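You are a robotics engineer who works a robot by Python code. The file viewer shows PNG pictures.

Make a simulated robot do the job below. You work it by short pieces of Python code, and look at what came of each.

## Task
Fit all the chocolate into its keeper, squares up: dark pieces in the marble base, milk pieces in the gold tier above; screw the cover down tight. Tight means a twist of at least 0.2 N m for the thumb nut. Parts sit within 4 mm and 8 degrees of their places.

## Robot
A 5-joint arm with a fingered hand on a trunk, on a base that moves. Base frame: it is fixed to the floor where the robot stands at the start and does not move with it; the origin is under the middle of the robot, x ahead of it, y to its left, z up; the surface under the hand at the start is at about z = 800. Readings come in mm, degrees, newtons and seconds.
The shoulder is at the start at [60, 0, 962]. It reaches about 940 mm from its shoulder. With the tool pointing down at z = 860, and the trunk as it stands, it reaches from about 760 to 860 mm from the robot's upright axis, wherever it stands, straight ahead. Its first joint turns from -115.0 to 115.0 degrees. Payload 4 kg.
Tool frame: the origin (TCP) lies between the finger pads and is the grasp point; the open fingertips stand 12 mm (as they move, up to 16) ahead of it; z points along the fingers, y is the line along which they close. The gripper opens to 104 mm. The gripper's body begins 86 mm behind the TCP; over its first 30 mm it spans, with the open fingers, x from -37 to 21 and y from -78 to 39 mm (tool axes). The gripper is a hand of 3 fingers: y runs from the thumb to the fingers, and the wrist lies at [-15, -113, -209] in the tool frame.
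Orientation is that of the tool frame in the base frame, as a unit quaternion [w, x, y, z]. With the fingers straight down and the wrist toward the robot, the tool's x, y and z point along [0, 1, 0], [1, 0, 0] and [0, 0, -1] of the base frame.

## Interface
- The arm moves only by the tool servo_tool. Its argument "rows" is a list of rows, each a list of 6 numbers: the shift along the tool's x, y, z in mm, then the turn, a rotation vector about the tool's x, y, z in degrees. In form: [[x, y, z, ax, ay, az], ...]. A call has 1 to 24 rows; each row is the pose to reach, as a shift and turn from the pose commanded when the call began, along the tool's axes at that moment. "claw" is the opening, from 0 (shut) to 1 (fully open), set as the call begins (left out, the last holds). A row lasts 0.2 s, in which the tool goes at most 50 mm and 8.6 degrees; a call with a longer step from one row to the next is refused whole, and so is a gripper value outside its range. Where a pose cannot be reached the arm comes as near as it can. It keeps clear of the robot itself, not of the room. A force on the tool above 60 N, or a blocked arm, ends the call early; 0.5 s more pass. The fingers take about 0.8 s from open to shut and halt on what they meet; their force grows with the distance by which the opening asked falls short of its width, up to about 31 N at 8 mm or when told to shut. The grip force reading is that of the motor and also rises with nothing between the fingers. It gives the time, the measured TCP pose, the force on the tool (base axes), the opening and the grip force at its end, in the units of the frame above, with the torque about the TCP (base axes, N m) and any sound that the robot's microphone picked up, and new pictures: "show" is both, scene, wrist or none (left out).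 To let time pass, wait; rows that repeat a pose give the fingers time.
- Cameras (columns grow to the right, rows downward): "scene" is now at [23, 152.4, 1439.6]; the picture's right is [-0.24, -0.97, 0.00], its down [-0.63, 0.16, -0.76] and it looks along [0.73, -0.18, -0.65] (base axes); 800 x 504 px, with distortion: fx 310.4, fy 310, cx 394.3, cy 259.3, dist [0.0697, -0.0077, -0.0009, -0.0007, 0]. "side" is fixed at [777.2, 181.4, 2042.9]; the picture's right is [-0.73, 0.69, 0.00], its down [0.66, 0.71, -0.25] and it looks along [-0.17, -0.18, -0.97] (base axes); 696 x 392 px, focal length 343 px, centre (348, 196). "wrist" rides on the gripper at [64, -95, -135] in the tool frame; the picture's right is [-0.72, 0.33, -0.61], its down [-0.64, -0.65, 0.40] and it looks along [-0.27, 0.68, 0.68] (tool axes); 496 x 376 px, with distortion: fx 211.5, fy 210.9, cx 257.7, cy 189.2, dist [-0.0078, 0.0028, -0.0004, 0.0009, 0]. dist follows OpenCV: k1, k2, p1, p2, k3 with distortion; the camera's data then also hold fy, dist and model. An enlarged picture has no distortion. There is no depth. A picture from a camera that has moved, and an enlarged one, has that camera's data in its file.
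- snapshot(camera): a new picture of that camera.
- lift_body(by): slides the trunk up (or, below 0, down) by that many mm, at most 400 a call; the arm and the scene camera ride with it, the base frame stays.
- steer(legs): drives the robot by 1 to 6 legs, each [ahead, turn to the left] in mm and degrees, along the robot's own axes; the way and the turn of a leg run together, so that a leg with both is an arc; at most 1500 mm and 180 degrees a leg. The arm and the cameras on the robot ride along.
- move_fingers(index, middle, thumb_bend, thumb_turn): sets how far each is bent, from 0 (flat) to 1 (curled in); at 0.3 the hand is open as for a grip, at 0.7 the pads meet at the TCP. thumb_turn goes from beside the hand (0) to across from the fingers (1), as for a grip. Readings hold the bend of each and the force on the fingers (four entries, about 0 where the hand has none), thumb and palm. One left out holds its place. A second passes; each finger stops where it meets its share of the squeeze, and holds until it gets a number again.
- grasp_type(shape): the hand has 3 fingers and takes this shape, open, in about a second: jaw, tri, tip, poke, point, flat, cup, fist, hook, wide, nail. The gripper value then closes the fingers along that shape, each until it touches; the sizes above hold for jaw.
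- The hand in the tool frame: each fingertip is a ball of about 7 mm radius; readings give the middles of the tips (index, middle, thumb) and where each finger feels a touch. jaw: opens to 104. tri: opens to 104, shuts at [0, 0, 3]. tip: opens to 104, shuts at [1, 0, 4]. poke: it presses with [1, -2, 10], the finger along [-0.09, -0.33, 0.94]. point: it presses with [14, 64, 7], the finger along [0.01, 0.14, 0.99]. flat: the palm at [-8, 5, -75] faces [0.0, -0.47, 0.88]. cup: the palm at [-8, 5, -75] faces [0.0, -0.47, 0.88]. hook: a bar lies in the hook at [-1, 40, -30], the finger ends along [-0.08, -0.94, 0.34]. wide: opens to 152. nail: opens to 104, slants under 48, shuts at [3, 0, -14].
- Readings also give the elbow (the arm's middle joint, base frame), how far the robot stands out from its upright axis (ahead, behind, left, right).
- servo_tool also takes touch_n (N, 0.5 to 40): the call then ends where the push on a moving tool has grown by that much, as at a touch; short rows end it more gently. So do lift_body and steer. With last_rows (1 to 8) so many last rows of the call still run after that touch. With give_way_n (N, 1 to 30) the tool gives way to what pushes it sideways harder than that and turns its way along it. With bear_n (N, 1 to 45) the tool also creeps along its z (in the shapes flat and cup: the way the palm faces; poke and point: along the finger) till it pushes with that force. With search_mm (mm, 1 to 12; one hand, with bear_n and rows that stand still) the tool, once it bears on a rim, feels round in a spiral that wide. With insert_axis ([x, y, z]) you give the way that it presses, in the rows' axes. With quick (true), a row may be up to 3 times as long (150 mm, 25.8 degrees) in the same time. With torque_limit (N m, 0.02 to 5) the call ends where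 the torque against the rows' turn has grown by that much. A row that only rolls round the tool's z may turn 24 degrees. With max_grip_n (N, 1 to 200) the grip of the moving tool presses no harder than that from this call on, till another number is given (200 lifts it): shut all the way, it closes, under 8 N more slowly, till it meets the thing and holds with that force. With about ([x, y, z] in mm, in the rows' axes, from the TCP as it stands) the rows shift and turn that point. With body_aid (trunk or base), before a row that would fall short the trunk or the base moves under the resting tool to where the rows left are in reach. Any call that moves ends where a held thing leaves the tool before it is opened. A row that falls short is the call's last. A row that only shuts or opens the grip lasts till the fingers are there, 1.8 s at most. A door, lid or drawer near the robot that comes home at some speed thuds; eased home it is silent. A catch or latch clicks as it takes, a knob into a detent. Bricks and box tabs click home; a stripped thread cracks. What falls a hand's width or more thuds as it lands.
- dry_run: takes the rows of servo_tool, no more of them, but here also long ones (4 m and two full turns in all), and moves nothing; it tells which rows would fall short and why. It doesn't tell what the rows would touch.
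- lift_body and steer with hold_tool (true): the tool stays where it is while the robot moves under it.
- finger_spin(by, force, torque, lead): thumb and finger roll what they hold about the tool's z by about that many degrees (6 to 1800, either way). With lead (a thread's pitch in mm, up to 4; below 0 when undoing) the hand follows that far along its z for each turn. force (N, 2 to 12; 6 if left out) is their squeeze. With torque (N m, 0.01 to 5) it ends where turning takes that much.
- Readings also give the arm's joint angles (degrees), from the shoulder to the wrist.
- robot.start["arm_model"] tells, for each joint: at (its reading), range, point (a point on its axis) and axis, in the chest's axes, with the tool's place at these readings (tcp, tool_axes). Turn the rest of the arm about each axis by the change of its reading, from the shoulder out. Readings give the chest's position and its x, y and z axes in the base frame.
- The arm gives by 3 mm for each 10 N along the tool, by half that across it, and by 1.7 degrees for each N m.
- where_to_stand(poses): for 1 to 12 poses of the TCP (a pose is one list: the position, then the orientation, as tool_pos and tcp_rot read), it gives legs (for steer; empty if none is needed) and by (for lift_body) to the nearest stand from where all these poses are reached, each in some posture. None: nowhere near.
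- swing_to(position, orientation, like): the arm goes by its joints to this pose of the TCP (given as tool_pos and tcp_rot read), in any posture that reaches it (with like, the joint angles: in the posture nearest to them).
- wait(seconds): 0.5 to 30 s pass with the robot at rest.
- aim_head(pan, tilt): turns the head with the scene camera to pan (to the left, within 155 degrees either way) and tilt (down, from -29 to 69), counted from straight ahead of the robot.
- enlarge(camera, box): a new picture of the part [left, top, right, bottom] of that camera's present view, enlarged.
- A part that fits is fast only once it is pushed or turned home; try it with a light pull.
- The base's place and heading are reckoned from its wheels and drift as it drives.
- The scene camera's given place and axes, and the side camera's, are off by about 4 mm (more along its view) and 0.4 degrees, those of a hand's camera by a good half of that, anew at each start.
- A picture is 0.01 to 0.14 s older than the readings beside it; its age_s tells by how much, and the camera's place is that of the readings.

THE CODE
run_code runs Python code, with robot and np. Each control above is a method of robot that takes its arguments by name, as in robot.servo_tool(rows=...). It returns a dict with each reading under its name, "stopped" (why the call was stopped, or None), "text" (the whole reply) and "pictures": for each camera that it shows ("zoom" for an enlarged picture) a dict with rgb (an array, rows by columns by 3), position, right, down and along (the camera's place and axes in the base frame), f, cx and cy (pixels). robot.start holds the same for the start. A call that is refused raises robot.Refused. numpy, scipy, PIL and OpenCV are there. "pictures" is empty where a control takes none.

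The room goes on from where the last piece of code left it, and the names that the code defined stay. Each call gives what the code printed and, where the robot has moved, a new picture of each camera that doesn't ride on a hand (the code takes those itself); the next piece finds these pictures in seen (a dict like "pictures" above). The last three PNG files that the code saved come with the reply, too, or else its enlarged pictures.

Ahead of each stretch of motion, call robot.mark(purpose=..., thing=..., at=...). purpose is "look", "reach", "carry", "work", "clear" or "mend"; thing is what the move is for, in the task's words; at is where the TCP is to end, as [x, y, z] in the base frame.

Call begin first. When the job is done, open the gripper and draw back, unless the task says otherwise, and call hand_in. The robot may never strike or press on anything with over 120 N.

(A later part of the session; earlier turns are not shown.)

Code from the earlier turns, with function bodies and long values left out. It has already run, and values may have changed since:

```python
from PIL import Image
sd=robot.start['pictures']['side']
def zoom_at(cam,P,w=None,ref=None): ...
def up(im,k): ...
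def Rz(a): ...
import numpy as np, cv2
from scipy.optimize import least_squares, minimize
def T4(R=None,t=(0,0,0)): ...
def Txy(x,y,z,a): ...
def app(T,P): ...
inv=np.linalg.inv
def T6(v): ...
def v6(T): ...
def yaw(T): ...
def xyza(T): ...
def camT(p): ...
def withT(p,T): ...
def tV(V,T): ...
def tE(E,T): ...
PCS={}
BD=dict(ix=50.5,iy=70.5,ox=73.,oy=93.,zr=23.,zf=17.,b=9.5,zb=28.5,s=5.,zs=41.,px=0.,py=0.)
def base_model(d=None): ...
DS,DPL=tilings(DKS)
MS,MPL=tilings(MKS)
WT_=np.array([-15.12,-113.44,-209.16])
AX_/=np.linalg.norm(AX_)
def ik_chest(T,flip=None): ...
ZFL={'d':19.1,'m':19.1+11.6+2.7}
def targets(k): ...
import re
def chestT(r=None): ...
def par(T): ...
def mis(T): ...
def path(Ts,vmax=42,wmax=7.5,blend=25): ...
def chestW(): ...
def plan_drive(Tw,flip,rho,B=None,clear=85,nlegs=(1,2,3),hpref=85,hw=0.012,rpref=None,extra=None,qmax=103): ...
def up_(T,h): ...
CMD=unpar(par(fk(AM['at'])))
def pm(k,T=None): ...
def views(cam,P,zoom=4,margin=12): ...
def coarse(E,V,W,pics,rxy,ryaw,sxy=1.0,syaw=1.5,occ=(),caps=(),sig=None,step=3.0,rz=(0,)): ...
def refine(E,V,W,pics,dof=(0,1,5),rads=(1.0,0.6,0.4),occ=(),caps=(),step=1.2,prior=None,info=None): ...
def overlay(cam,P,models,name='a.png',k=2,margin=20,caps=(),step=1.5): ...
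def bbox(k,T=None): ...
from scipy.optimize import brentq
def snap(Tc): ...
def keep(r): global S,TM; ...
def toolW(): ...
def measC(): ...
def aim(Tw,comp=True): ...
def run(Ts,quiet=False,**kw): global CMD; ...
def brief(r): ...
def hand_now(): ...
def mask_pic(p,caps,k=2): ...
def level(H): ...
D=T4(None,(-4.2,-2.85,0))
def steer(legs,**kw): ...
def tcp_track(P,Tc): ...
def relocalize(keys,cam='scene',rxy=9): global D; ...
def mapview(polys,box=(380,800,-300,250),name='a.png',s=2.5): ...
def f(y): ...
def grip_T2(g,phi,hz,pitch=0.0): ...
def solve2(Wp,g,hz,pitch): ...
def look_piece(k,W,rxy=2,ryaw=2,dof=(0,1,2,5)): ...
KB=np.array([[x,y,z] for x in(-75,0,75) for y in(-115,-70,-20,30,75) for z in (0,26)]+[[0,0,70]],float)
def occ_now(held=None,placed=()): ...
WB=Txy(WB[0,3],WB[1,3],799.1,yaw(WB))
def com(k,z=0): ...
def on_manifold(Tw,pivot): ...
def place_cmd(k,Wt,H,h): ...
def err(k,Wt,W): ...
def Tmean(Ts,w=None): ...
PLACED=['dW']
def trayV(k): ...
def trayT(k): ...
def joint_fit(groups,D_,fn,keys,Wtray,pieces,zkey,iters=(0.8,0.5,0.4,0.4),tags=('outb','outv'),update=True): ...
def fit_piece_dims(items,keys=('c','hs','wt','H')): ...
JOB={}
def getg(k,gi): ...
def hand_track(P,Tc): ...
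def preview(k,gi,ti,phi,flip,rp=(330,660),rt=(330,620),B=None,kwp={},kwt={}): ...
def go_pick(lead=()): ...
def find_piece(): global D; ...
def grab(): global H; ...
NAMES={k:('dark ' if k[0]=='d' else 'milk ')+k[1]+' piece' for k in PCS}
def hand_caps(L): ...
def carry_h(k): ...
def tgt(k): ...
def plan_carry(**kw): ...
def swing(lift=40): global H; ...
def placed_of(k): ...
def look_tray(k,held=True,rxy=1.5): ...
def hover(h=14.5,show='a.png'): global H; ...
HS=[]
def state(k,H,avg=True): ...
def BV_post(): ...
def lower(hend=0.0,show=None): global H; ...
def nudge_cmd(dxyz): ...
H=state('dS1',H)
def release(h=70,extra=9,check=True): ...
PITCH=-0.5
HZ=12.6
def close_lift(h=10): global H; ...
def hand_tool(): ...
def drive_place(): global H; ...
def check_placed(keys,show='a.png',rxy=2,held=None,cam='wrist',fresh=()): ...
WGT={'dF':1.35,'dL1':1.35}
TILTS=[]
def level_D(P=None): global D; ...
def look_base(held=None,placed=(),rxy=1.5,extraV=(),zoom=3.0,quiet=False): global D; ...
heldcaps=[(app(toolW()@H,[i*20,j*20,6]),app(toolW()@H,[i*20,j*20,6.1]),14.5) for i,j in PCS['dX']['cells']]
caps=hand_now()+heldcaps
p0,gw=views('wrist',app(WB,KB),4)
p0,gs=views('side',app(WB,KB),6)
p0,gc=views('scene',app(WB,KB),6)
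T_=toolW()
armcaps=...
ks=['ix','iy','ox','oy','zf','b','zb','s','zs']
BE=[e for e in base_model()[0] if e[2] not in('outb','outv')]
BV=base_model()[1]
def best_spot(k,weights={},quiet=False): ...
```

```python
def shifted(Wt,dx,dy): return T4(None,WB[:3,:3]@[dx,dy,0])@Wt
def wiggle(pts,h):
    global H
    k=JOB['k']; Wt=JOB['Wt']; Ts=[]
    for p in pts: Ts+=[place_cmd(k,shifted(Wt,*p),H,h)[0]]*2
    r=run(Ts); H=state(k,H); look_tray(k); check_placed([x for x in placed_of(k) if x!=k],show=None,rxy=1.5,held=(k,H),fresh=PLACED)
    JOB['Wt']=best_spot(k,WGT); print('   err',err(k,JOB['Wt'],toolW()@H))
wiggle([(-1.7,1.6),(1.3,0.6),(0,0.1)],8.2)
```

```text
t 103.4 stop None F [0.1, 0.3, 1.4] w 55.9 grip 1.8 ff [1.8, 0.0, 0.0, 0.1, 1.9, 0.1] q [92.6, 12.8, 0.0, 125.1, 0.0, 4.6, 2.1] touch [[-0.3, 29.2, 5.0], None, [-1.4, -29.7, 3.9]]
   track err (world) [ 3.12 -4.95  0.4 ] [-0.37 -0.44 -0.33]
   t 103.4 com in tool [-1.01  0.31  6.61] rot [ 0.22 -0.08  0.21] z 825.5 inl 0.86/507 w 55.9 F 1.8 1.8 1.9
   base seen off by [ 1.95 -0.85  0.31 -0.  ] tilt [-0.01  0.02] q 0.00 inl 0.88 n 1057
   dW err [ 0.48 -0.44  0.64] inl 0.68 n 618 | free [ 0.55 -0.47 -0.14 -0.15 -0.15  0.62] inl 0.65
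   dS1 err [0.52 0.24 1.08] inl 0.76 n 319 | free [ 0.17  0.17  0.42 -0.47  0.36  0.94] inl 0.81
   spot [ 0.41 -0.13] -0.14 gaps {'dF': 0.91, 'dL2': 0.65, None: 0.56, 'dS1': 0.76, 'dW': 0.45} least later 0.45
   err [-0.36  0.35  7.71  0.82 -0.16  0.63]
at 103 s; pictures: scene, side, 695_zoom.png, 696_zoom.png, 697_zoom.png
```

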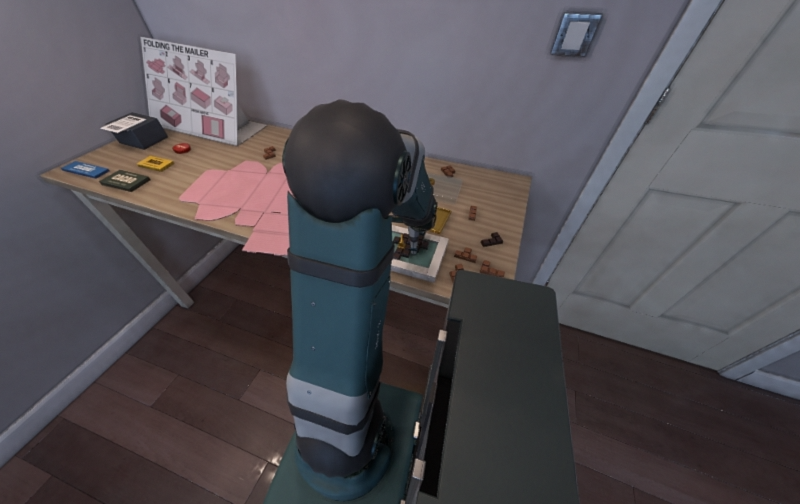

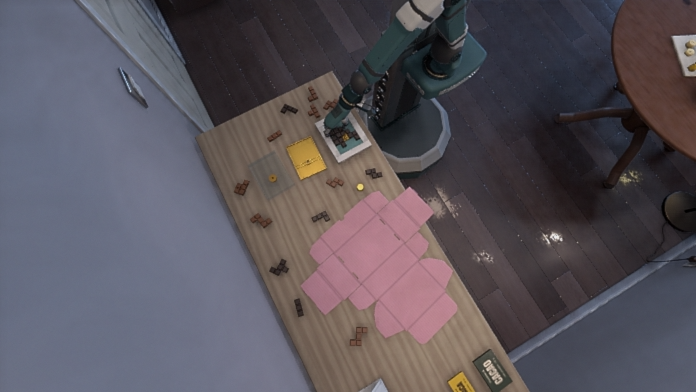

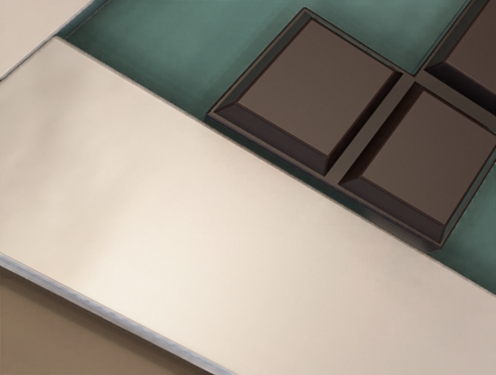

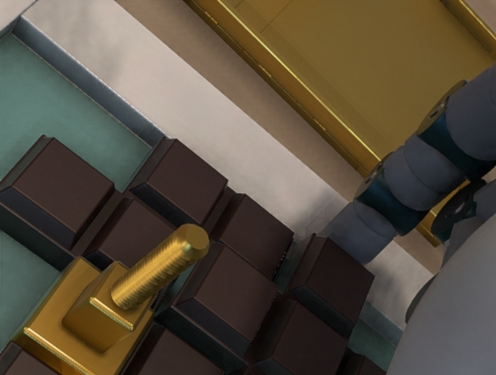

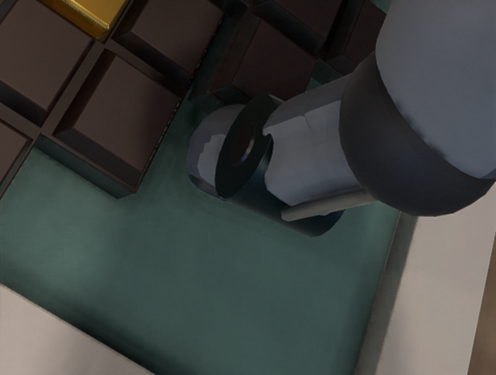

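```python
k='dX'; Wt=JOB['Wt']
r=run([place_cmd(k,Wt,H,x)[0] for x in (7.9,7.8,6.8,5.9,5.5)]); H=state(k,H); look_tray(k); print(err(k,Wt,toolW()@H))
```

```text
t 104.6 stop None F [-0.4, 0.8, 2.3] w 55.7 grip 1.5 ff [4.5, 0.1, 0.1, 0.0, 1.9, 0.0] q [92.7, 13.0, 0.0, 125.0, 0.0, 4.5, 2.7] touch [[0.8, 34.2, 9.1], None, [-0.8, -30.0, 4.4]]
   track err (world) [ 2.66 -4.38  1.71] [-0.53 -0.38 -0.41]
   t 104.6 com in tool [-0.92  0.16  6.5 ] rot [-0.06 -0.05 -0.07] z 824.6 inl 0.83/493 w 55.7 F 1.5 4.5 1.9
   base seen off by [-0.63  0.95  0.35  0.04] tilt [ 0.08 -0.04] q 0.00 inl 0.88 n 1082
[ 0.19 -0.32  6.61  1.18 -0.1   0.01]
at 105 s; pictures: scene, side, 710_zoom.png, 711_zoom.png, 712_zoom.png
```

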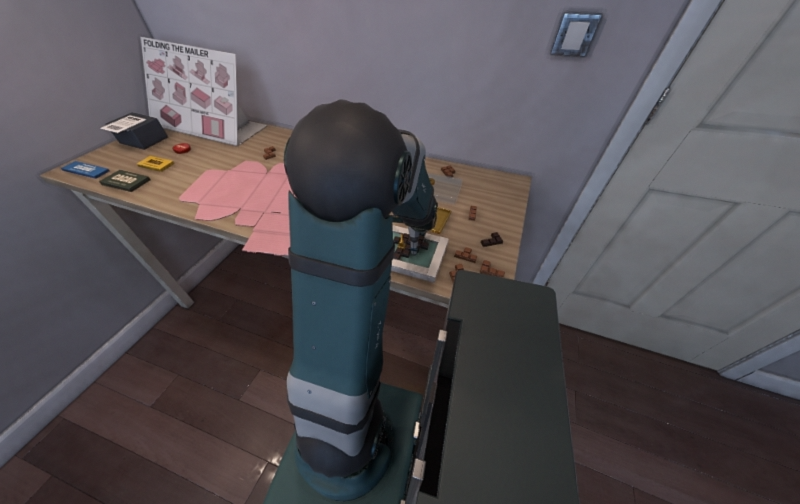

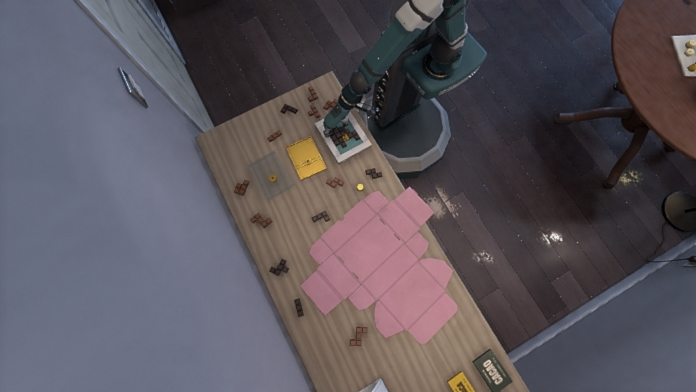

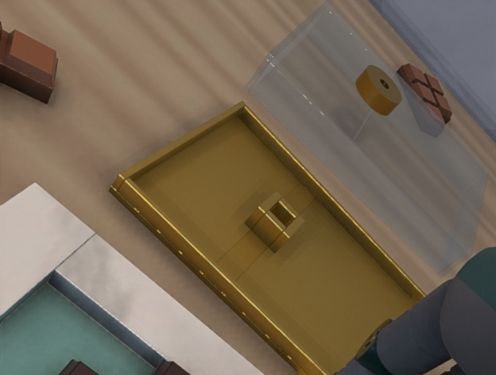

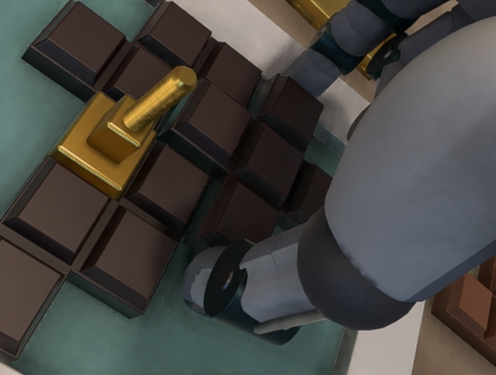

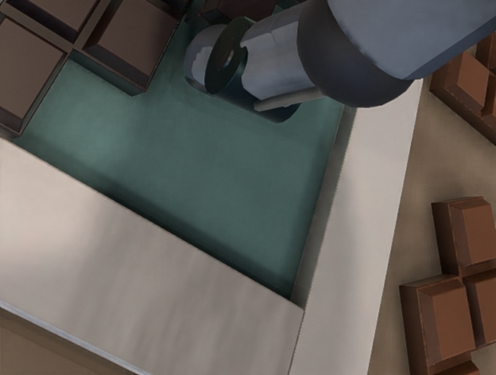

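```python
def release(h=70,extra=9,check=True):
    k=JOB['k']; Wn=toolW()@H; Wt=tgt(k); robot.mark(purpose='clear',thing=NAMES[k],at=[float(a) for a in up_(toolW(),h)[:3,3]])
    c=app(Wn,com(k)); W=Txy(0,0,Wt[2,3],yaw(Wn)); W[:2,3]=c[:2]-app(W,com(k))[:2]; PCS[k]['T']=W
    if k not in PLACED: PLACED.append(k)
    r=run([CMD,CMD,snap(up_(CMD,2))]+path([snap(up_(CMD,2)),snap(up_(CMD,h))],vmax=25),claw=(JOB['g']['L']-17.5+extra)/103.5)
    if check: look_tray(k,False); check_placed(placed_of(k),fresh=[k])
release(h=58)
```

```text
t 107.0 stop None F [-0.1, 0.7, -0.5] w 66.8 grip 0.1 ff [0.0, 0.1, 0.1, 0.1, 0.0, 0.0] q [92.7, 6.8, 0.0, 121.7, 0.0, 14.1, 2.7] touch None
   track err (world) [ 2.33 -4.37  2.01] [-0.35 -0.48 -0.37]
   base seen off by [-0.58 -0.26  0.16 -0.02] tilt [0.04 0.16] q 0.00 inl 0.69 n 1237
   dW err [ 0.32 -0.44  0.39] inl 0.69 n 640 | free [ 0.32 -0.55 -0.32 -0.5   0.32  0.36] inl 0.70
   dS1 err [0.51 0.12 1.23] inl 0.66 n 391 | free [ 0.11  0.21  0.51 -0.72  0.76  1.04] inl 0.84
   dX err [ 0.38 -0.42 -0.55] inl 0.70 n 493 | free [-0.45  0.08  1.52  0.33  0.6  -0.67] inl 0.70
at 107 s; pictures: scene, side, a.png
```

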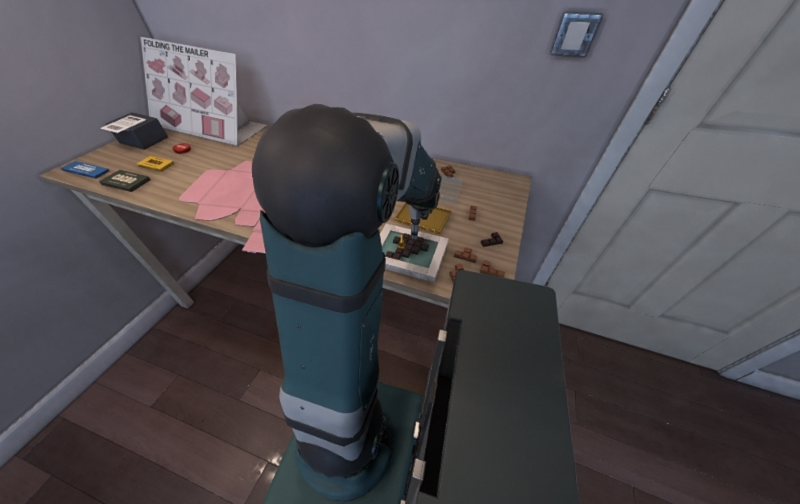

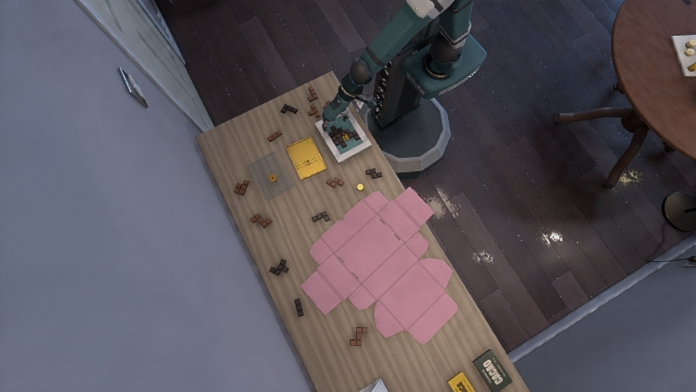

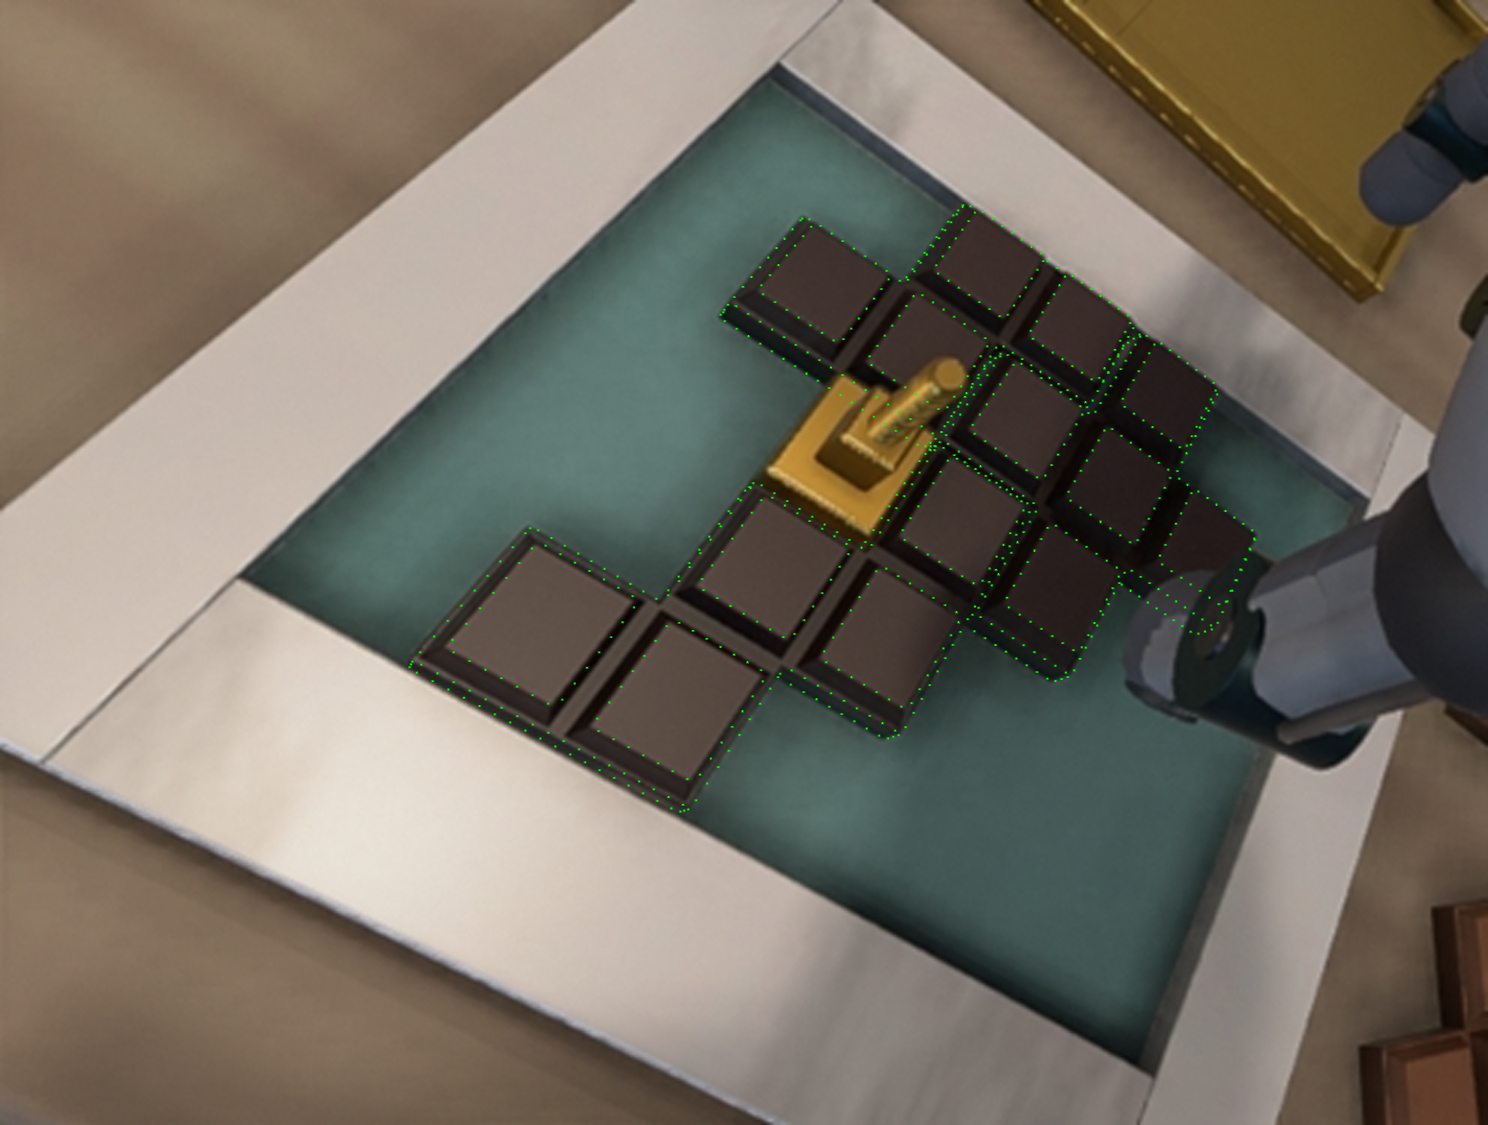

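```python
def side_check(keys,name='b.png'):
    """overhead check of the placed pieces against the base"""
    p0,ps=views('side',app(WB,KB),6); T_=toolW()
    caps=hand_now()+[(app(T_,WT_),app(D,S['elbow']),70),(app(D,S['elbow']),app(chestW(),[60,0,0]),70),(app(T_,[64,-95,-135]),app(T_,[0,-80,-160]),22),(app(T_,[-5,30,-60]),app(T_,[-12,-50,-150]),42)]
    occ=occ_now(None,PLACED); W1=refine(BE,BV,WB,ps,(0,1,5),(2,1.2,.8),occ,caps); M=WB@inv(W1); ps=[withT(p,M@camT(p)) for p in ps]
    for k in keys:
        E,V=pm(k); E=[e for e in E if e[2]=='top']; occ=[v for kk in PLACED if kk!=k and kk[0]==k[0] for v in pm(kk,PCS[kk]['T'])[1]]+trayV(k); inf={}
        Wt=min((trayT(k)@T for T in targets(k)),key=lambda T:np.linalg.norm(v6(inv(T)@PCS[k]['T'])))
        try: W=refine(E,V,PCS[k]['T'],ps,(0,1,5),(1.5,1,.8),occ,caps,info=inf); print('   side',k,err(k,Wt,W)[[0,1,5]],'was',err(k,Wt,PCS[k]['T'])[[0,1,5]],'inl %.2f n %d'%(inf['inl'],inf['n']))
        except Exception: print('   side',k,'hidden')
    if name: z=zoom_at('side',app(WB,[0,-20,25]),80,sd); Image.fromarray(up((255*(z['rgb']/255.)**0.7).astype(np.uint8),1.5)).save(name)
preview('dL2',5,0,20,False,rp=(330,675),rt=(330,620),kwp=dict(nlegs=(1,),clear=75),kwt=dict(nlegs=(1,),clear=75))
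JOB.pop('Wt',None); go_pick(lead=[snap(up_(CMD,8))]); side_check(PLACED)
```

```text
dL2 flat L 74 post clear 64
legs [[174.1, -24.58]] end [  1. -77.  71.] rho 499 q1 103 az -31.9 clear 112 cost 2.5
legs [[-480.6, 14.36]] end [ -97. -546.   85.] rho 497 q1 60 az 25.3 clear 141 cost 3.2
   hand u max 667 v max -165
  t 108.9 stop None F [0.4, 0.1, -0.5] w 70.5 grip 0.2 ff [0.0, 0.0, 0.0, 0.1, 0.1, 0.0] q [103.1, 26.0, 0.0, 97.8, 0.0, 14.1, 30.3] touch None
   track err (world) [ 2.15 -5.22  1.62] [-0.3  -0.19 -0.37]
  t 110.7 stop None F [0.2, 0.6, 0.2] w 70.5 grip 0.0 ff [0.0, 0.1, 0.1, 0.1, 0.1, 0.0] q [103.2, 26.0, 0.0, 97.8, 0.0, 14.1, 30.3] touch None
   base [  0.79 -78.13  70.94] track [-6.87 -3.33  3.91]
   dL2 moved [-3.12 -4.32 -0.59] rot [ 0.   0.  -0.1] q 1.97 inl 0.74 n 301
   dL2 moved [-0.09  0.07  0.3 ] rot [0.   0.   0.03] q 0.00 inl 0.78 n 300
   phi 19.7 [102.63  33.22   0.   101.5    0.     3.93  31.34]
   side dW [ 0.07 -0.27  0.4 ] was [ 0.4  -0.44  0.51] inl 0.53 n 265
   side dS1 [0.17 0.15 1.1 ] was [0.51 0.18 1.16] inl 0.43 n 192
   side dX [ 0.05 -0.21 -0.8 ] was [ 0.38 -0.42 -0.55] inl 0.51 n 261
at 111 s; pictures: scene, side, a.png, b.png
```

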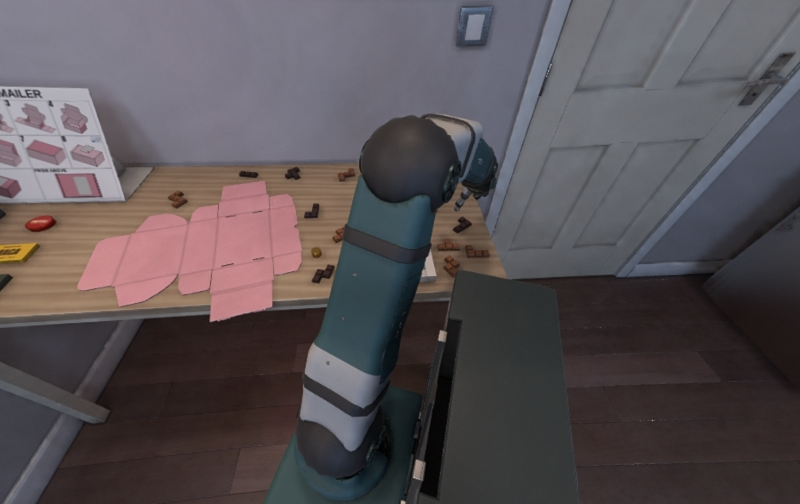

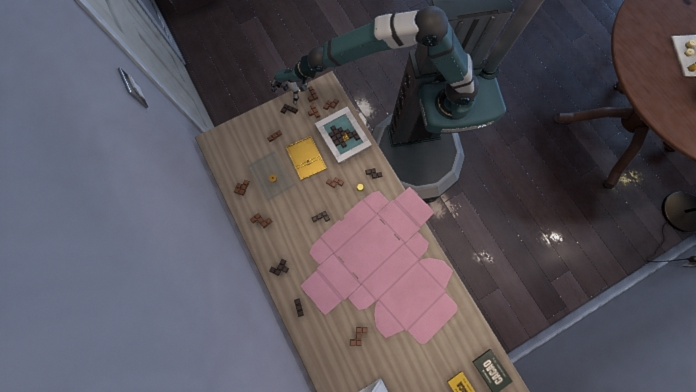

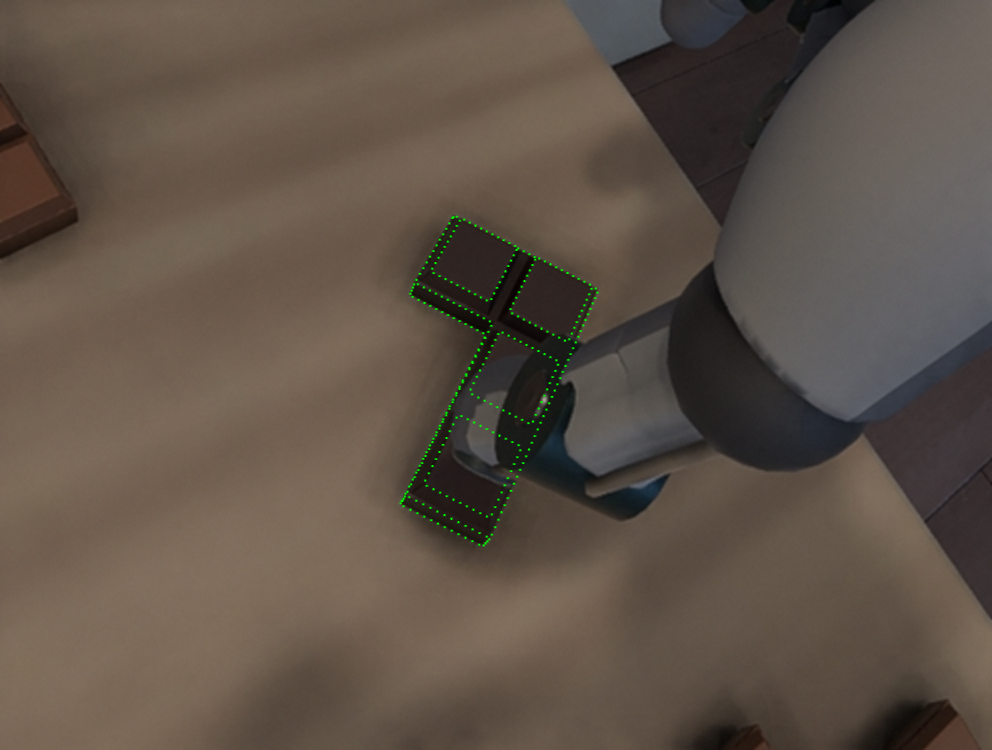

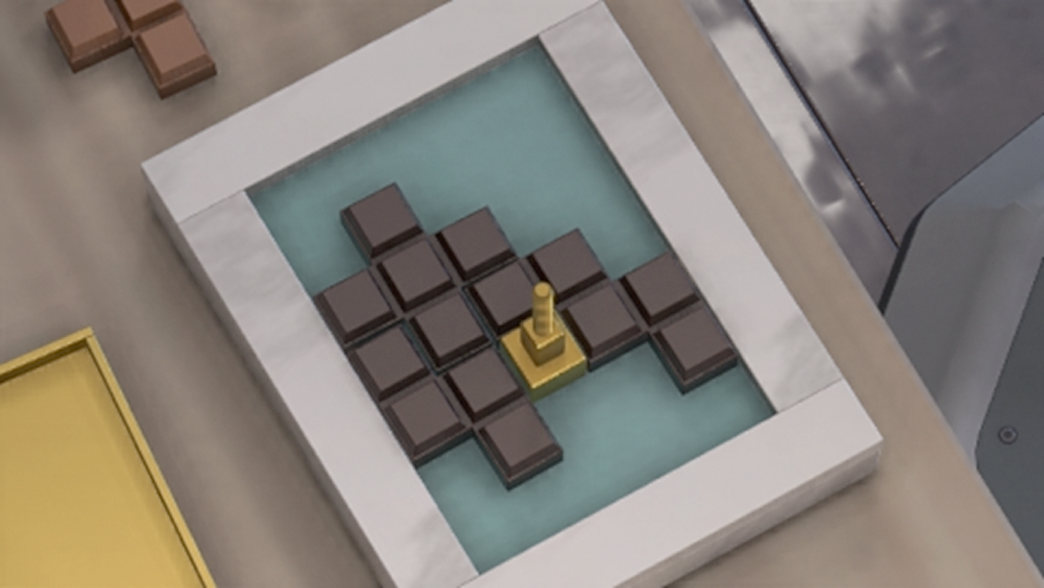

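```python
def sync(quiet=False):
    global CMD
    rng=np.random.default_rng(1); obs=[]
    for i in range(14):
        v=np.r_[rng.uniform(-900,900,3)*(i%2),rng.uniform(-95,95,3)]+np.r_[rng.uniform(-1,1,3),0,0,0]
        t=robot.dry_run(rows=[[float(a) for a in v]])['text']; m=re.search(r'\(base frame\): (\[\[.*\]\])',t); obs.append((T6(v),np.array(eval(m.group(1)))))
    T0=chestT()@CMD
    s=least_squares(lambda x:np.concatenate([(app(T0@T6(x[:6])@M,x[6:].reshape(3,3))-q).ravel() for M,q in obs]),np.r_[np.zeros(6),np.ravel(S['fingertips'])])
    CMD=CMD@T6(s.x[:6])
    if not quiet: print('   sync',s.x[:6],'rms %.2f'%np.sqrt(np.mean(s.fun**2)),'mis %.2f'%mis(CMD),'track',v6(inv(CMD)@measC()),'tips',s.x[6:].round(1))
sync()
JOB['phi'],JOB['Tgoal']=solve2(PCS['dL2']['T'],JOB['g'],HZ,PITCH); print(mis(aim(JOB['Tgoal'])))
```

```text
sync [-1.29  0.87 -3.16 -0.3  -0.22 -0.34] rms 0.28 mis 0.01 track [-0.69  5.98 -1.61  0.06 -0.04 -0.01] tips [ -0.2  41.9   4.2  -8.2  -3.9 -47.9  -0.1 -42.9   3. ]
-0.27700143710919145
at 111 s; pictures: scene, side
```

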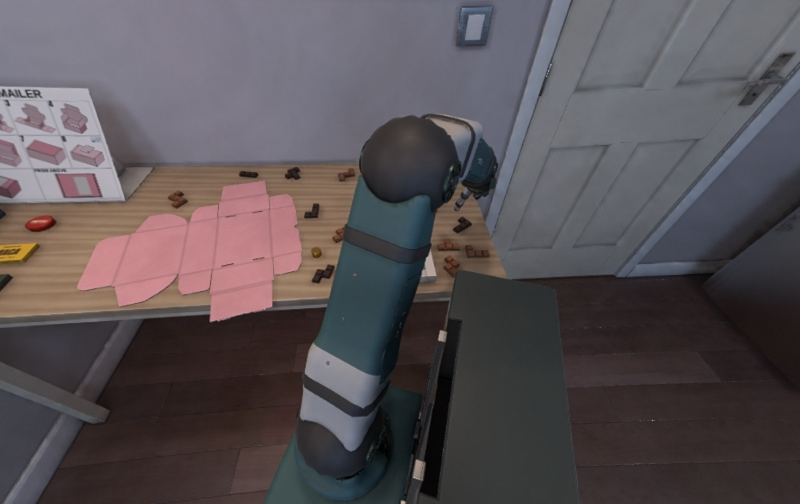

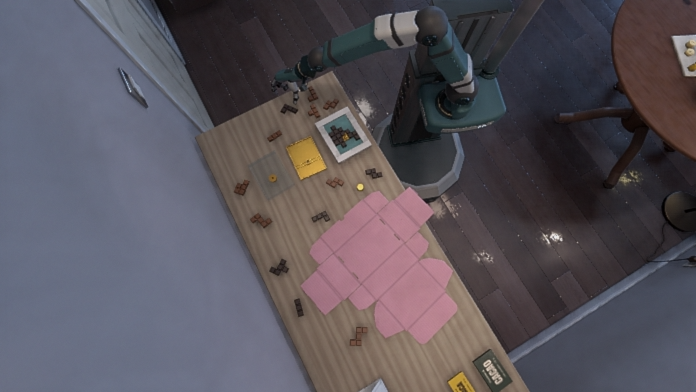

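```python
OFF=T4(None,(0.5,-4.5,1.0))
def armline(Tw,flip):
    Tw=Tw@OFF; a=Tw[:3,:3]@AX_; W=app(Tw,WT_); d=a[:2]/np.linalg.norm(a[:2])*(-1 if flip else 1)
    return W,d
def solve2(Wp,g,hz,pitch):
    ph=brentq(lambda ph:mis(aim(Wp@grip_T2(g,ph,hz,pitch))),-50,50); return ph,Wp@grip_T2(g,ph,hz,pitch)
def plan_carry(**kw):
    k=JOB['k']; Tpl=tgt(k)@inv(H); kk=dict(JOB['kwt']); kk.update(kw); rt=kk.pop('rt',JOB['rt']); level_D(toolW()[:3,3])
    b=plan_drive(Tpl,JOB['flip'],rt,**kk); Tpre=snap(inv(b['C'])@up_(Tpl,carry_h(k))@OFF); JOB.update(place=b,Tpre2=Tpre,kwt=kk,rt=rt)
    print(tcp_track(b['P'],Tpre)[::4,:2].round(0).tolist(),par(CMD),par(Tpre),ik_chest(Tpre)[0])
def drive_place():
    global H
    k=JOB['k']; b=JOB['place']; Tpl=tgt(k)@inv(H); m=mis(inv(b['C'])@Tpl@OFF)
    if abs(m)>0.45: print('replan',m); plan_carry()
    if JOB['place']['legs']: r=steer(JOB['place']['legs']); assert not r['stopped']
    H=state(k,H); look_tray(k,rxy=8)
    if placed_of(k): check_placed(placed_of(k),show=None,rxy=0,held=(k,H))
    JOB['Wt']=best_spot(k,WGT); print('   lean needed %.2f'%place_cmd(k,JOB['Wt'],H,14)[1],'err',err(k,JOB['Wt'],toolW()@H))
def find_piece():
    global D
    level_D(); k=JOB['k']; W0=PCS[k]['T']; W=look_piece(k,W0,rxy=9,ryaw=3); W=look_piece(k,W,rxy=0); c=com(k)
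    D=T4(None,app(W0,c)-app(W,c))@D; W=T4(None,app(W0,c)-app(W,c))@W; PCS[k]['T']=W
    JOB['phi'],JOB['Tgoal']=solve2(W,JOB['g'],HZ,PITCH); print('   phi %.1f'%JOB['phi'],ik_chest(aim(JOB['Tgoal']))[0])
    overlay('wrist',bbox(k),[(*pm(k,W),(0,255,0))],'a.png',margin=40)
JOB['phi'],JOB['Tgoal']=solve2(PCS['dL2']['T'],JOB['g'],HZ,PITCH)
grab(); close_lift(); plan_carry(); swing()
```

```text
t 112.4 stop None F [-0.4, -1.2, 1.4] w 70.5 grip 0.1 ff [0.0, 0.0, 0.0, 0.0, 1.4, 0.0] q [103.0, 32.9, 0.0, 101.9, 0.0, 3.4, 30.8] touch [None, None, [-4.4, -47.4, 10.9]]
   track err (world) [ 1.95 -4.21  1.94] [-0.01  0.07 -0.1 ]
   dL2 moved [ 1.19  1.7  -0.02] rot [0.   0.   0.08] q 2.18 inl 0.77 n 359
   tcp in piece [-18.31  20.42  13.35] want [-17.38  20.68  12.6 ]
  t 113.9 stop None F [-0.11, 0.08, 1.96] w 55.7 grip 3.1 ff [2.3, 0.0, 0.1, 0.0, 3.6, 0.1] q [102.9, 32.9, 0.0, 101.9, 0.0, 3.6, 30.8] touch [[0.1, 26.3, 5.1], None, [-2.9, -36.8, 6.6]]
   track err (world) [ 2.03 -3.64  0.28] [ 0.19  0.02 -0.03]
   t 113.9 com in tool [0.78 8.02 7.47] rot [-1.01 -0.54  0.88] z 798.6 inl 0.56/489 w 55.7 F 3.1 2.3 3.6
   t 114.9 com in tool [0.54 7.83 6.99] rot [ 0.76 -0.23 -0.9 ] z 809.8 inl 0.61/486 w 55.2 F 2.1 2.3 2.4
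   tcp over piece bottom 13.4 [[0.8, 26.5, 4.8], None, [-0.2, -33.4, 4.6]]
legs [[-471.9, 14.33]] end [ -94. -534.   85.] rho 486 q1 60 az 24.8 clear 140 cost 3.1
[[631.0, 126.0], [575.0, 42.0], [526.0, -47.0], [483.0, -138.0]] [ 634.61 -100.14 -138.47  138.21   30.88] [624.5  -57.64 -66.25 138.75  30.16] [ 60.46  23.96   0.   100.37   0.    14.42  30.16]
  t 119.1 stop None F [0.2, 0.1, -0.2] w 55.2 grip 1.9 ff [2.1, 0.0, 0.0, 0.1, 2.0, 0.1] q [60.4, 24.1, 0.0, 100.7, 0.0, 13.9, 30.0] touch [[-0.1, 27.1, 4.9], None, [-0.1, -33.2, 5.5]]
   track err (world) [ 3.65 -2.    0.42] [-0.09  0.07 -0.22]
   t 119.1 com in tool [0.56 7.82 7.2 ] rot [ 0.06  0.33 -0.14] z 881.0 inl 0.70/481 w 55.2 F 1.9 2.1 2.0
at 119 s; pictures: scene, side, a.png
```

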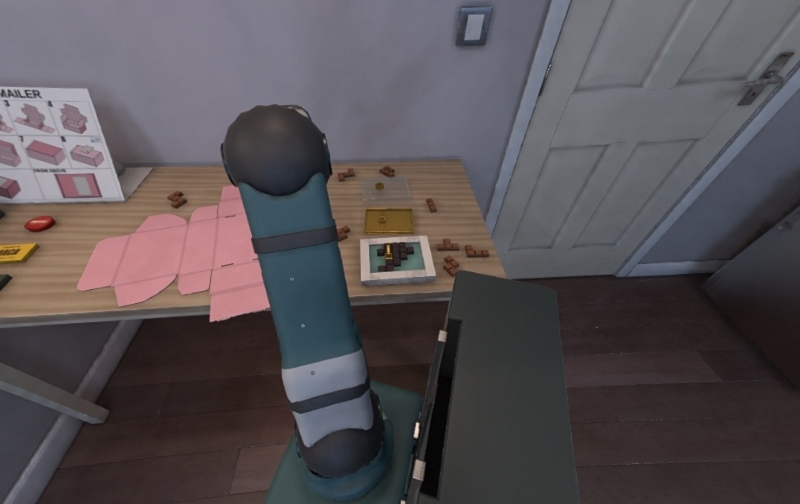

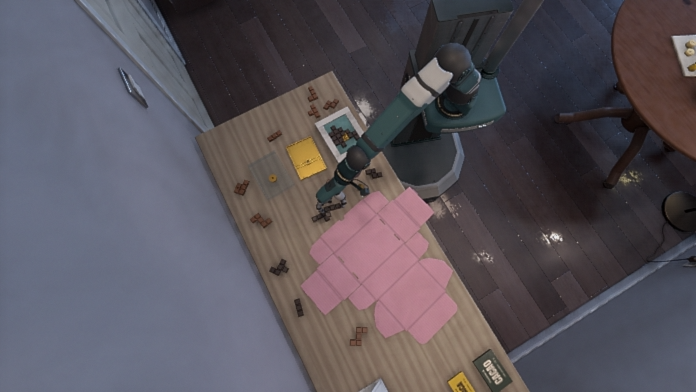

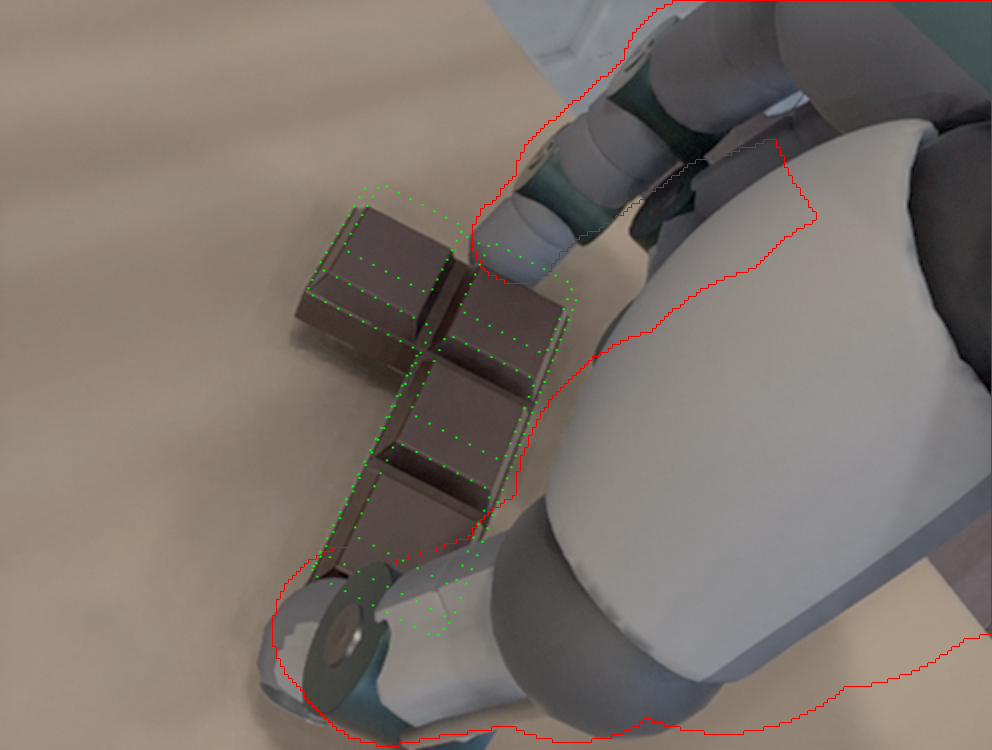

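```python
def state(k,H,avg=True,rxy=2):
    caps=hand_now(); W0=toolW()@H; p0,ps=views('wrist',bbox(k,W0),6,16); occ=[v for v in BV_post()]; E,V=pm(k); best=None
    for R_,a_ in ((rxy,2),(7,6)):
        inf={}; W=W0
        if R_>3: W,q=coarse(E,V,W,ps,R_,a_,1.0,2.0,occ,caps,rz=(-1.5,0,1.5)); W,q=coarse(E,V,W,ps,1.5,2,0.5,1.0,occ,caps)
        else: W,q=coarse(E,V,W,ps,R_,a_,0.5,1.0,occ,caps)
        W=refine(E,V,W,ps,(0,1,2,3,4,5),(1.0,.6,.4,.3,.3),occ,caps,step=0.8,info=inf)
        if best is None or inf['inl']>best[1]['inl']: best=(W,inf)
        if inf['inl']>0.8: break
    W,inf=best; Hn=inv(toolW())@W; c=com(k,7)
    print('   t %.1f com in tool'%S['time_s'],app(Hn,c),'rot',v6(inv(H)@Hn)[3:],'z %.1f'%(app(W,c)[2]-7),'inl %.2f/%d'%(inf['inl'],inf['n']),'w',S['width'],'F',S['finger_force'],S['finger forces'][0],S['finger forces'][4])
    if inf['inl']<0.6: print('   POOR FIT')
    C=T4(None,c)
    if HS and avg and np.linalg.norm(app(Hn,c)-app(H,c))<0.6 and np.linalg.norm(v6(inv(H)@Hn)[3:])<1.3:
        HS.append(Hn); L=HS[-3:]; return Tmean([h_@C for h_ in L],[1,1.5,2.5][-len(L):])@inv(C)
    HS[:]=[Hn]; return Hn
def hand_tool():
    y=(S['width']+15)/2; f=np.array(S['fingertips']); y0=(f[0,1]+f[2,1])/2; y0=y0 if abs(y0)>1.2 else 0; yt=y-y0; yi=y+y0
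    i=np.array([0.5,yi,3.8]); t=np.array([0,-yt,2.7]); kn=-0.6*yt-19
    return [(i,i+[0,8,-8],7.5),(i+[0,9,-10],(3,0.5*yi+27,-38),9.5),((3,0.5*yi+27,-38),(6,30,-75),12),
       (t,t+[0,-6,-13],9.3),(t+[0,-6,-14],(-1,kn,-41),9.5),((-1,kn,-41),(-1,kn,-42),12),((-1,-0.4*yt-20,-58),(-2,-28,-80),18),
       ((-8,25,-85),(-12,-50,-150),30),((-12,-50,-150),(-15,-113,-209),45)]
H=state('dL2',H); print(inv(H)[2,3])
if len(HS)==1: drive_place(); hover()
```

```text
t 119.1 com in tool [0.5  2.91 7.33] rot [ 0.11  0.43 -0.12] z 880.8 inl 0.94/469 w 55.2 F 1.9 2.1 2.0
13.704938902956192
replan 0.8746357203964549
legs [[-485.4, 14.6]] end [ -96. -548.   85.] rho 496 q1 60 az 25.6 clear 140 cost 3.2
[[641.0, 134.0], [584.0, 48.0], [533.0, -43.0], [489.0, -137.0]] [624.5  -57.64 -66.25 138.74  30.16] [636.72 -57.13 -65.94 138.36  30.95] [59.93 25.61  0.   97.97  0.   14.78 30.95]
  t 122.2 stop None F [-0.5, -0.3, -0.3] w 55.2 grip 1.9 ff [2.0, 0.1, 0.1, 0.0, 1.9, 0.1] q [60.4, 24.1, 0.0, 100.7, 0.0, 13.9, 30.0] touch [[-0.7, 27.1, 5.0], None, [0.0, -32.4, 4.5]]
   base [ -93.75 -545.58   85.04] track [ 0.46 -1.88 -0.86]
   t 122.2 com in tool [0.3  3.08 7.53] rot [-0.44 -0.05  0.45] z 880.8 inl 0.81/486 w 55.2 F 1.9 2.0 1.9
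   base seen off by [ 5.24  1.33  1.32 -0.28] tilt [0.13 0.08] q 3.00 inl 0.71 n 1372
   dW err [0.29 0.12 0.46] inl 0.68 n 615 | free [ 0.11  0.03 -0.08 -0.39  1.07  0.49] inl 0.84
   dS1 err [0.49 0.52 1.21] inl 0.70 n 385 | free [ 0.25  0.31  0.4  -0.4   0.1   1.01] inl 0.71
   dX err [ 0.37 -0.12 -0.54] inl 0.71 n 556 | free [ 0.44 -0.07 -0.07  0.36 -0.18 -0.46] inl 0.70
   spot [ 0.18 -0.3 ] -0.13 gaps {'dF': 0.86, None: 0.64, 'dX': 0.58} least later 0.47
   lean needed 0.29 err [-10.61 -14.02  62.12  -0.68  -0.29   0.46]
  t 123.6 stop None F [1.2, -0.5, -0.4] w 55.2 grip 2.0 ff [2.1, 0.0, 0.1, 0.0, 2.0, 0.0] q [59.6, 30.5, 0.0, 99.4, 0.0, 8.7, 31.5] touch [[-0.3, 27.0, 4.7], None, [0.3, -33.2, 4.5]]
   track err (world) [ 1.96 -0.12 -2.11] [-0.01 -0.02 -0.31]
   t 123.6 com in tool [0.2  3.25 7.77] rot [-0.27 -0.08  0.16] z 830.5 inl 0.85/478 w 55.2 F 2.0 2.1 2.0
   base seen off by [-0.12 -0.33 -0.95  0.05] tilt [0.07 0.02] q 0.00 inl 0.85 n 988
   err [ 0.47  0.11 13.82  0.3  -0.03  0.12]
at 124 s; pictures: scene, side, a.png
```

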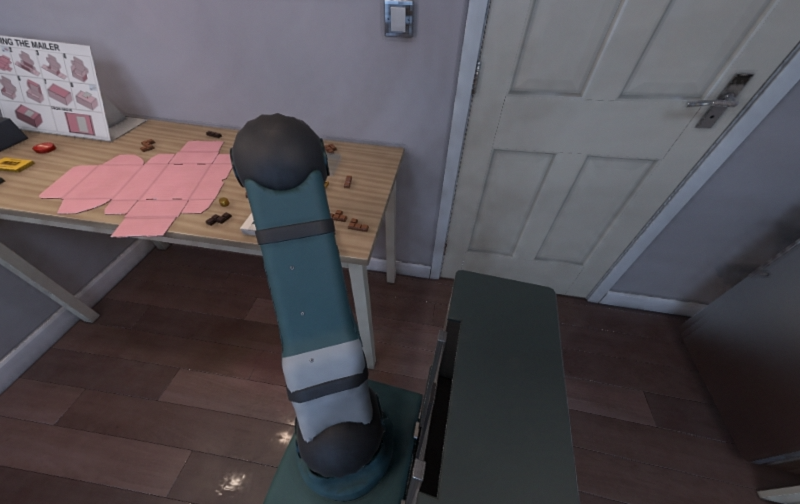

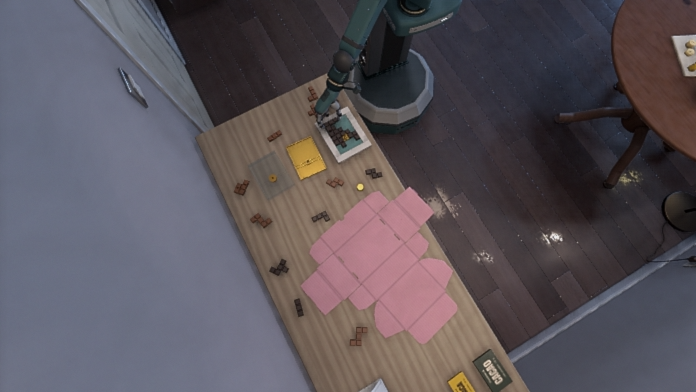

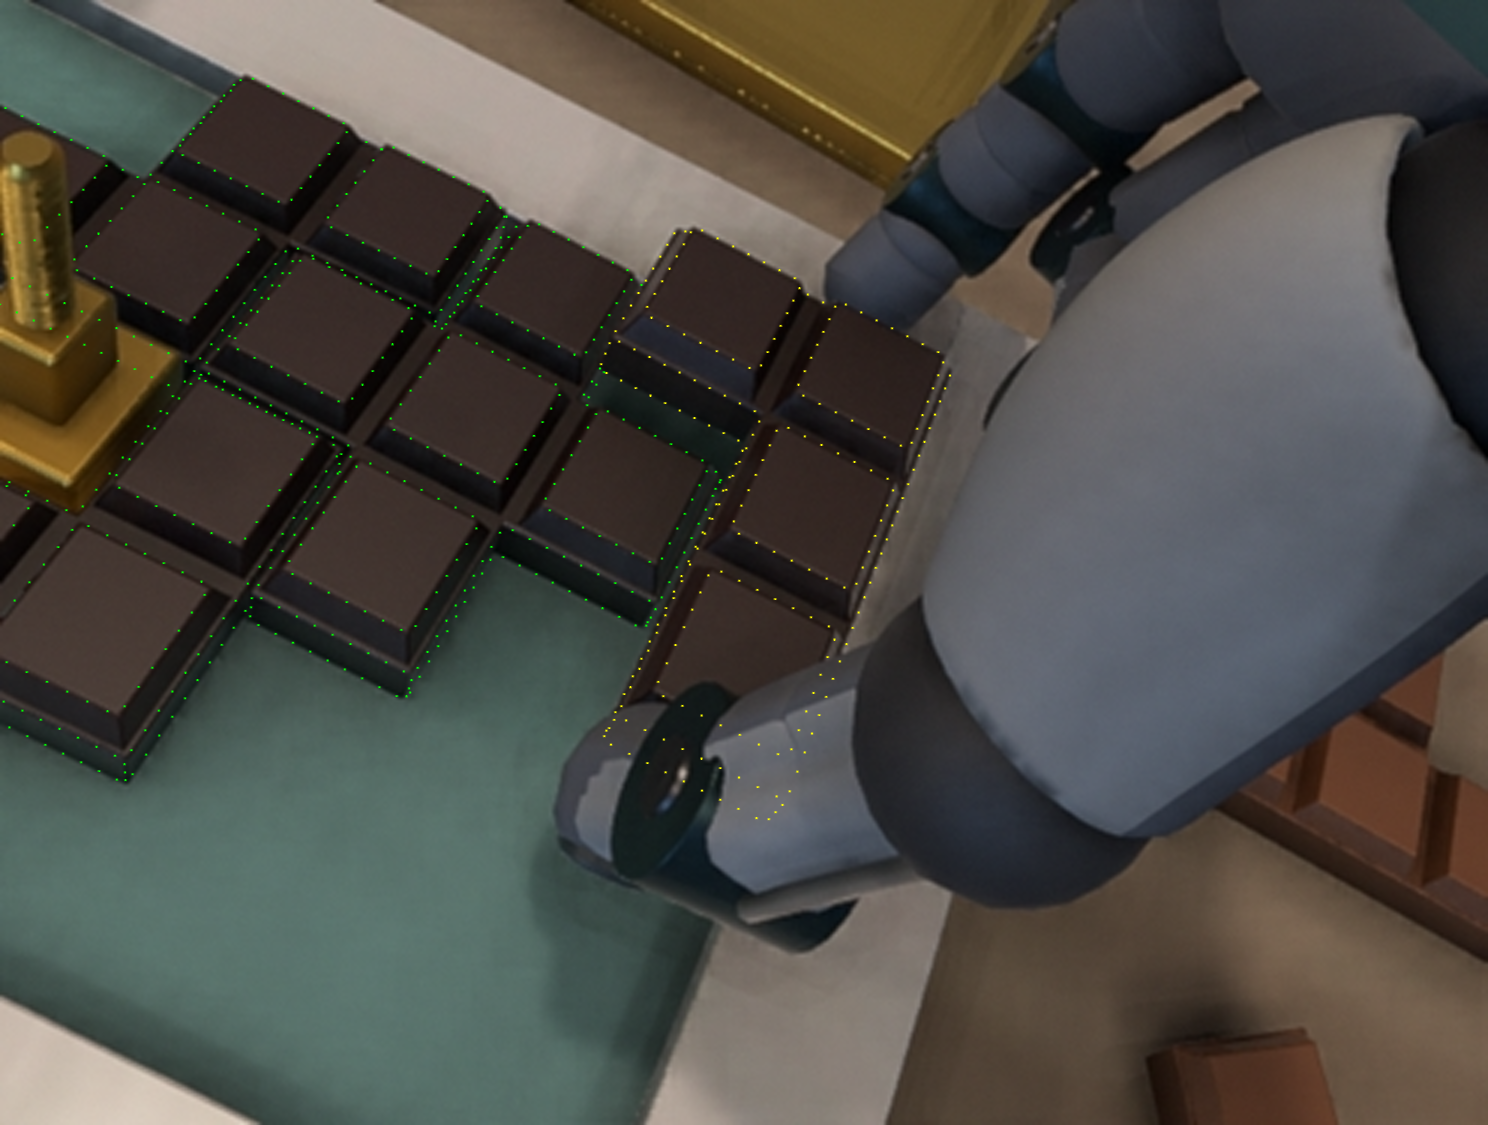

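```python
check_placed(['dX'],show=None,rxy=0,held=('dL2',H)); JOB['Wt']=best_spot('dL2',WGT)
lower(5.6); e=err('dL2',JOB['Wt'],toolW()@H)
if np.abs(e[:2]).max()<0.5 and e[2]<6.8 and abs(e[5])<0.7: release(h=60)
```

```text
dX err [ 0.41 -0.23 -0.65] inl 0.75 n 527 | free [ 0.33 -0.24  0.13  0.14  0.04 -0.59] inl 0.77
   spot [ 0.18 -0.29] -0.14 gaps {'dF': 0.87, None: 0.63, 'dX': 0.57} least later 0.47
  t 124.9 stop None F [-0.9, -0.1, 2.2] w 54.9 grip 2.0 ff [4.4, 0.0, 0.1, 0.2, 2.2, 0.0] q [59.7, 31.1, 0.0, 99.8, 0.0, 7.6, 31.5] touch [[-2.8, 30.0, 8.6], None, [-0.3, -32.8, 4.9]]
   track err (world) [ 2.85 -0.7  -1.03] [-0.23  0.01 -0.54]
   t 124.9 com in tool [0.19 3.21 7.82] rot [-0.19 -0.2   0.13] z 824.4 inl 0.84/477 w 54.9 F 2.0 4.4 2.2
   base seen off by [ 0.65 -0.4   0.43 -0.01] tilt [ 0.11 -0.09] q 0.00 inl 0.79 n 1119
   err [ 0.32 -0.11  6.35  0.45 -0.19  0.26]
  t 127.4 stop None F [-1.0, 0.2, 1.1] w 67.1 grip 0.0 ff [0.0, 0.0, 0.0, 0.1, 0.0, 0.1] q [59.7, 26.0, 0.0, 97.1, 0.0, 15.6, 31.5] touch None
   track err (world) [ 1.72 -0.89 -1.41] [-0.11 -0.11 -0.44]
   base seen off by [-1.08  0.37  0.4  -0.03] tilt [0.07 0.02] q 0.00 inl 0.82 n 1281
   dW err [0.36 0.05 0.45] inl 0.70 n 655 | free [ 0.24 -0.05  0.07 -0.43  0.69  0.49] inl 0.69
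   dS1 err [0.5  0.44 1.15] inl 0.81 n 417 | free [ 0.38  0.34  0.21 -0.24  0.11  1.04] inl 0.80
   dX err [ 0.34 -0.2  -0.64] inl 0.65 n 597 | free [ 0.42 -0.02 -0.72  0.46  0.73 -0.46] inl 0.65
   dL2 err [-0.53 -0.05 -1.78] inl 0.73 n 315 | free [-0.39  0.01 -0.    0.56 -0.68 -1.58] inl 0.73
at 127 s; pictures: scene, side, a.png
```

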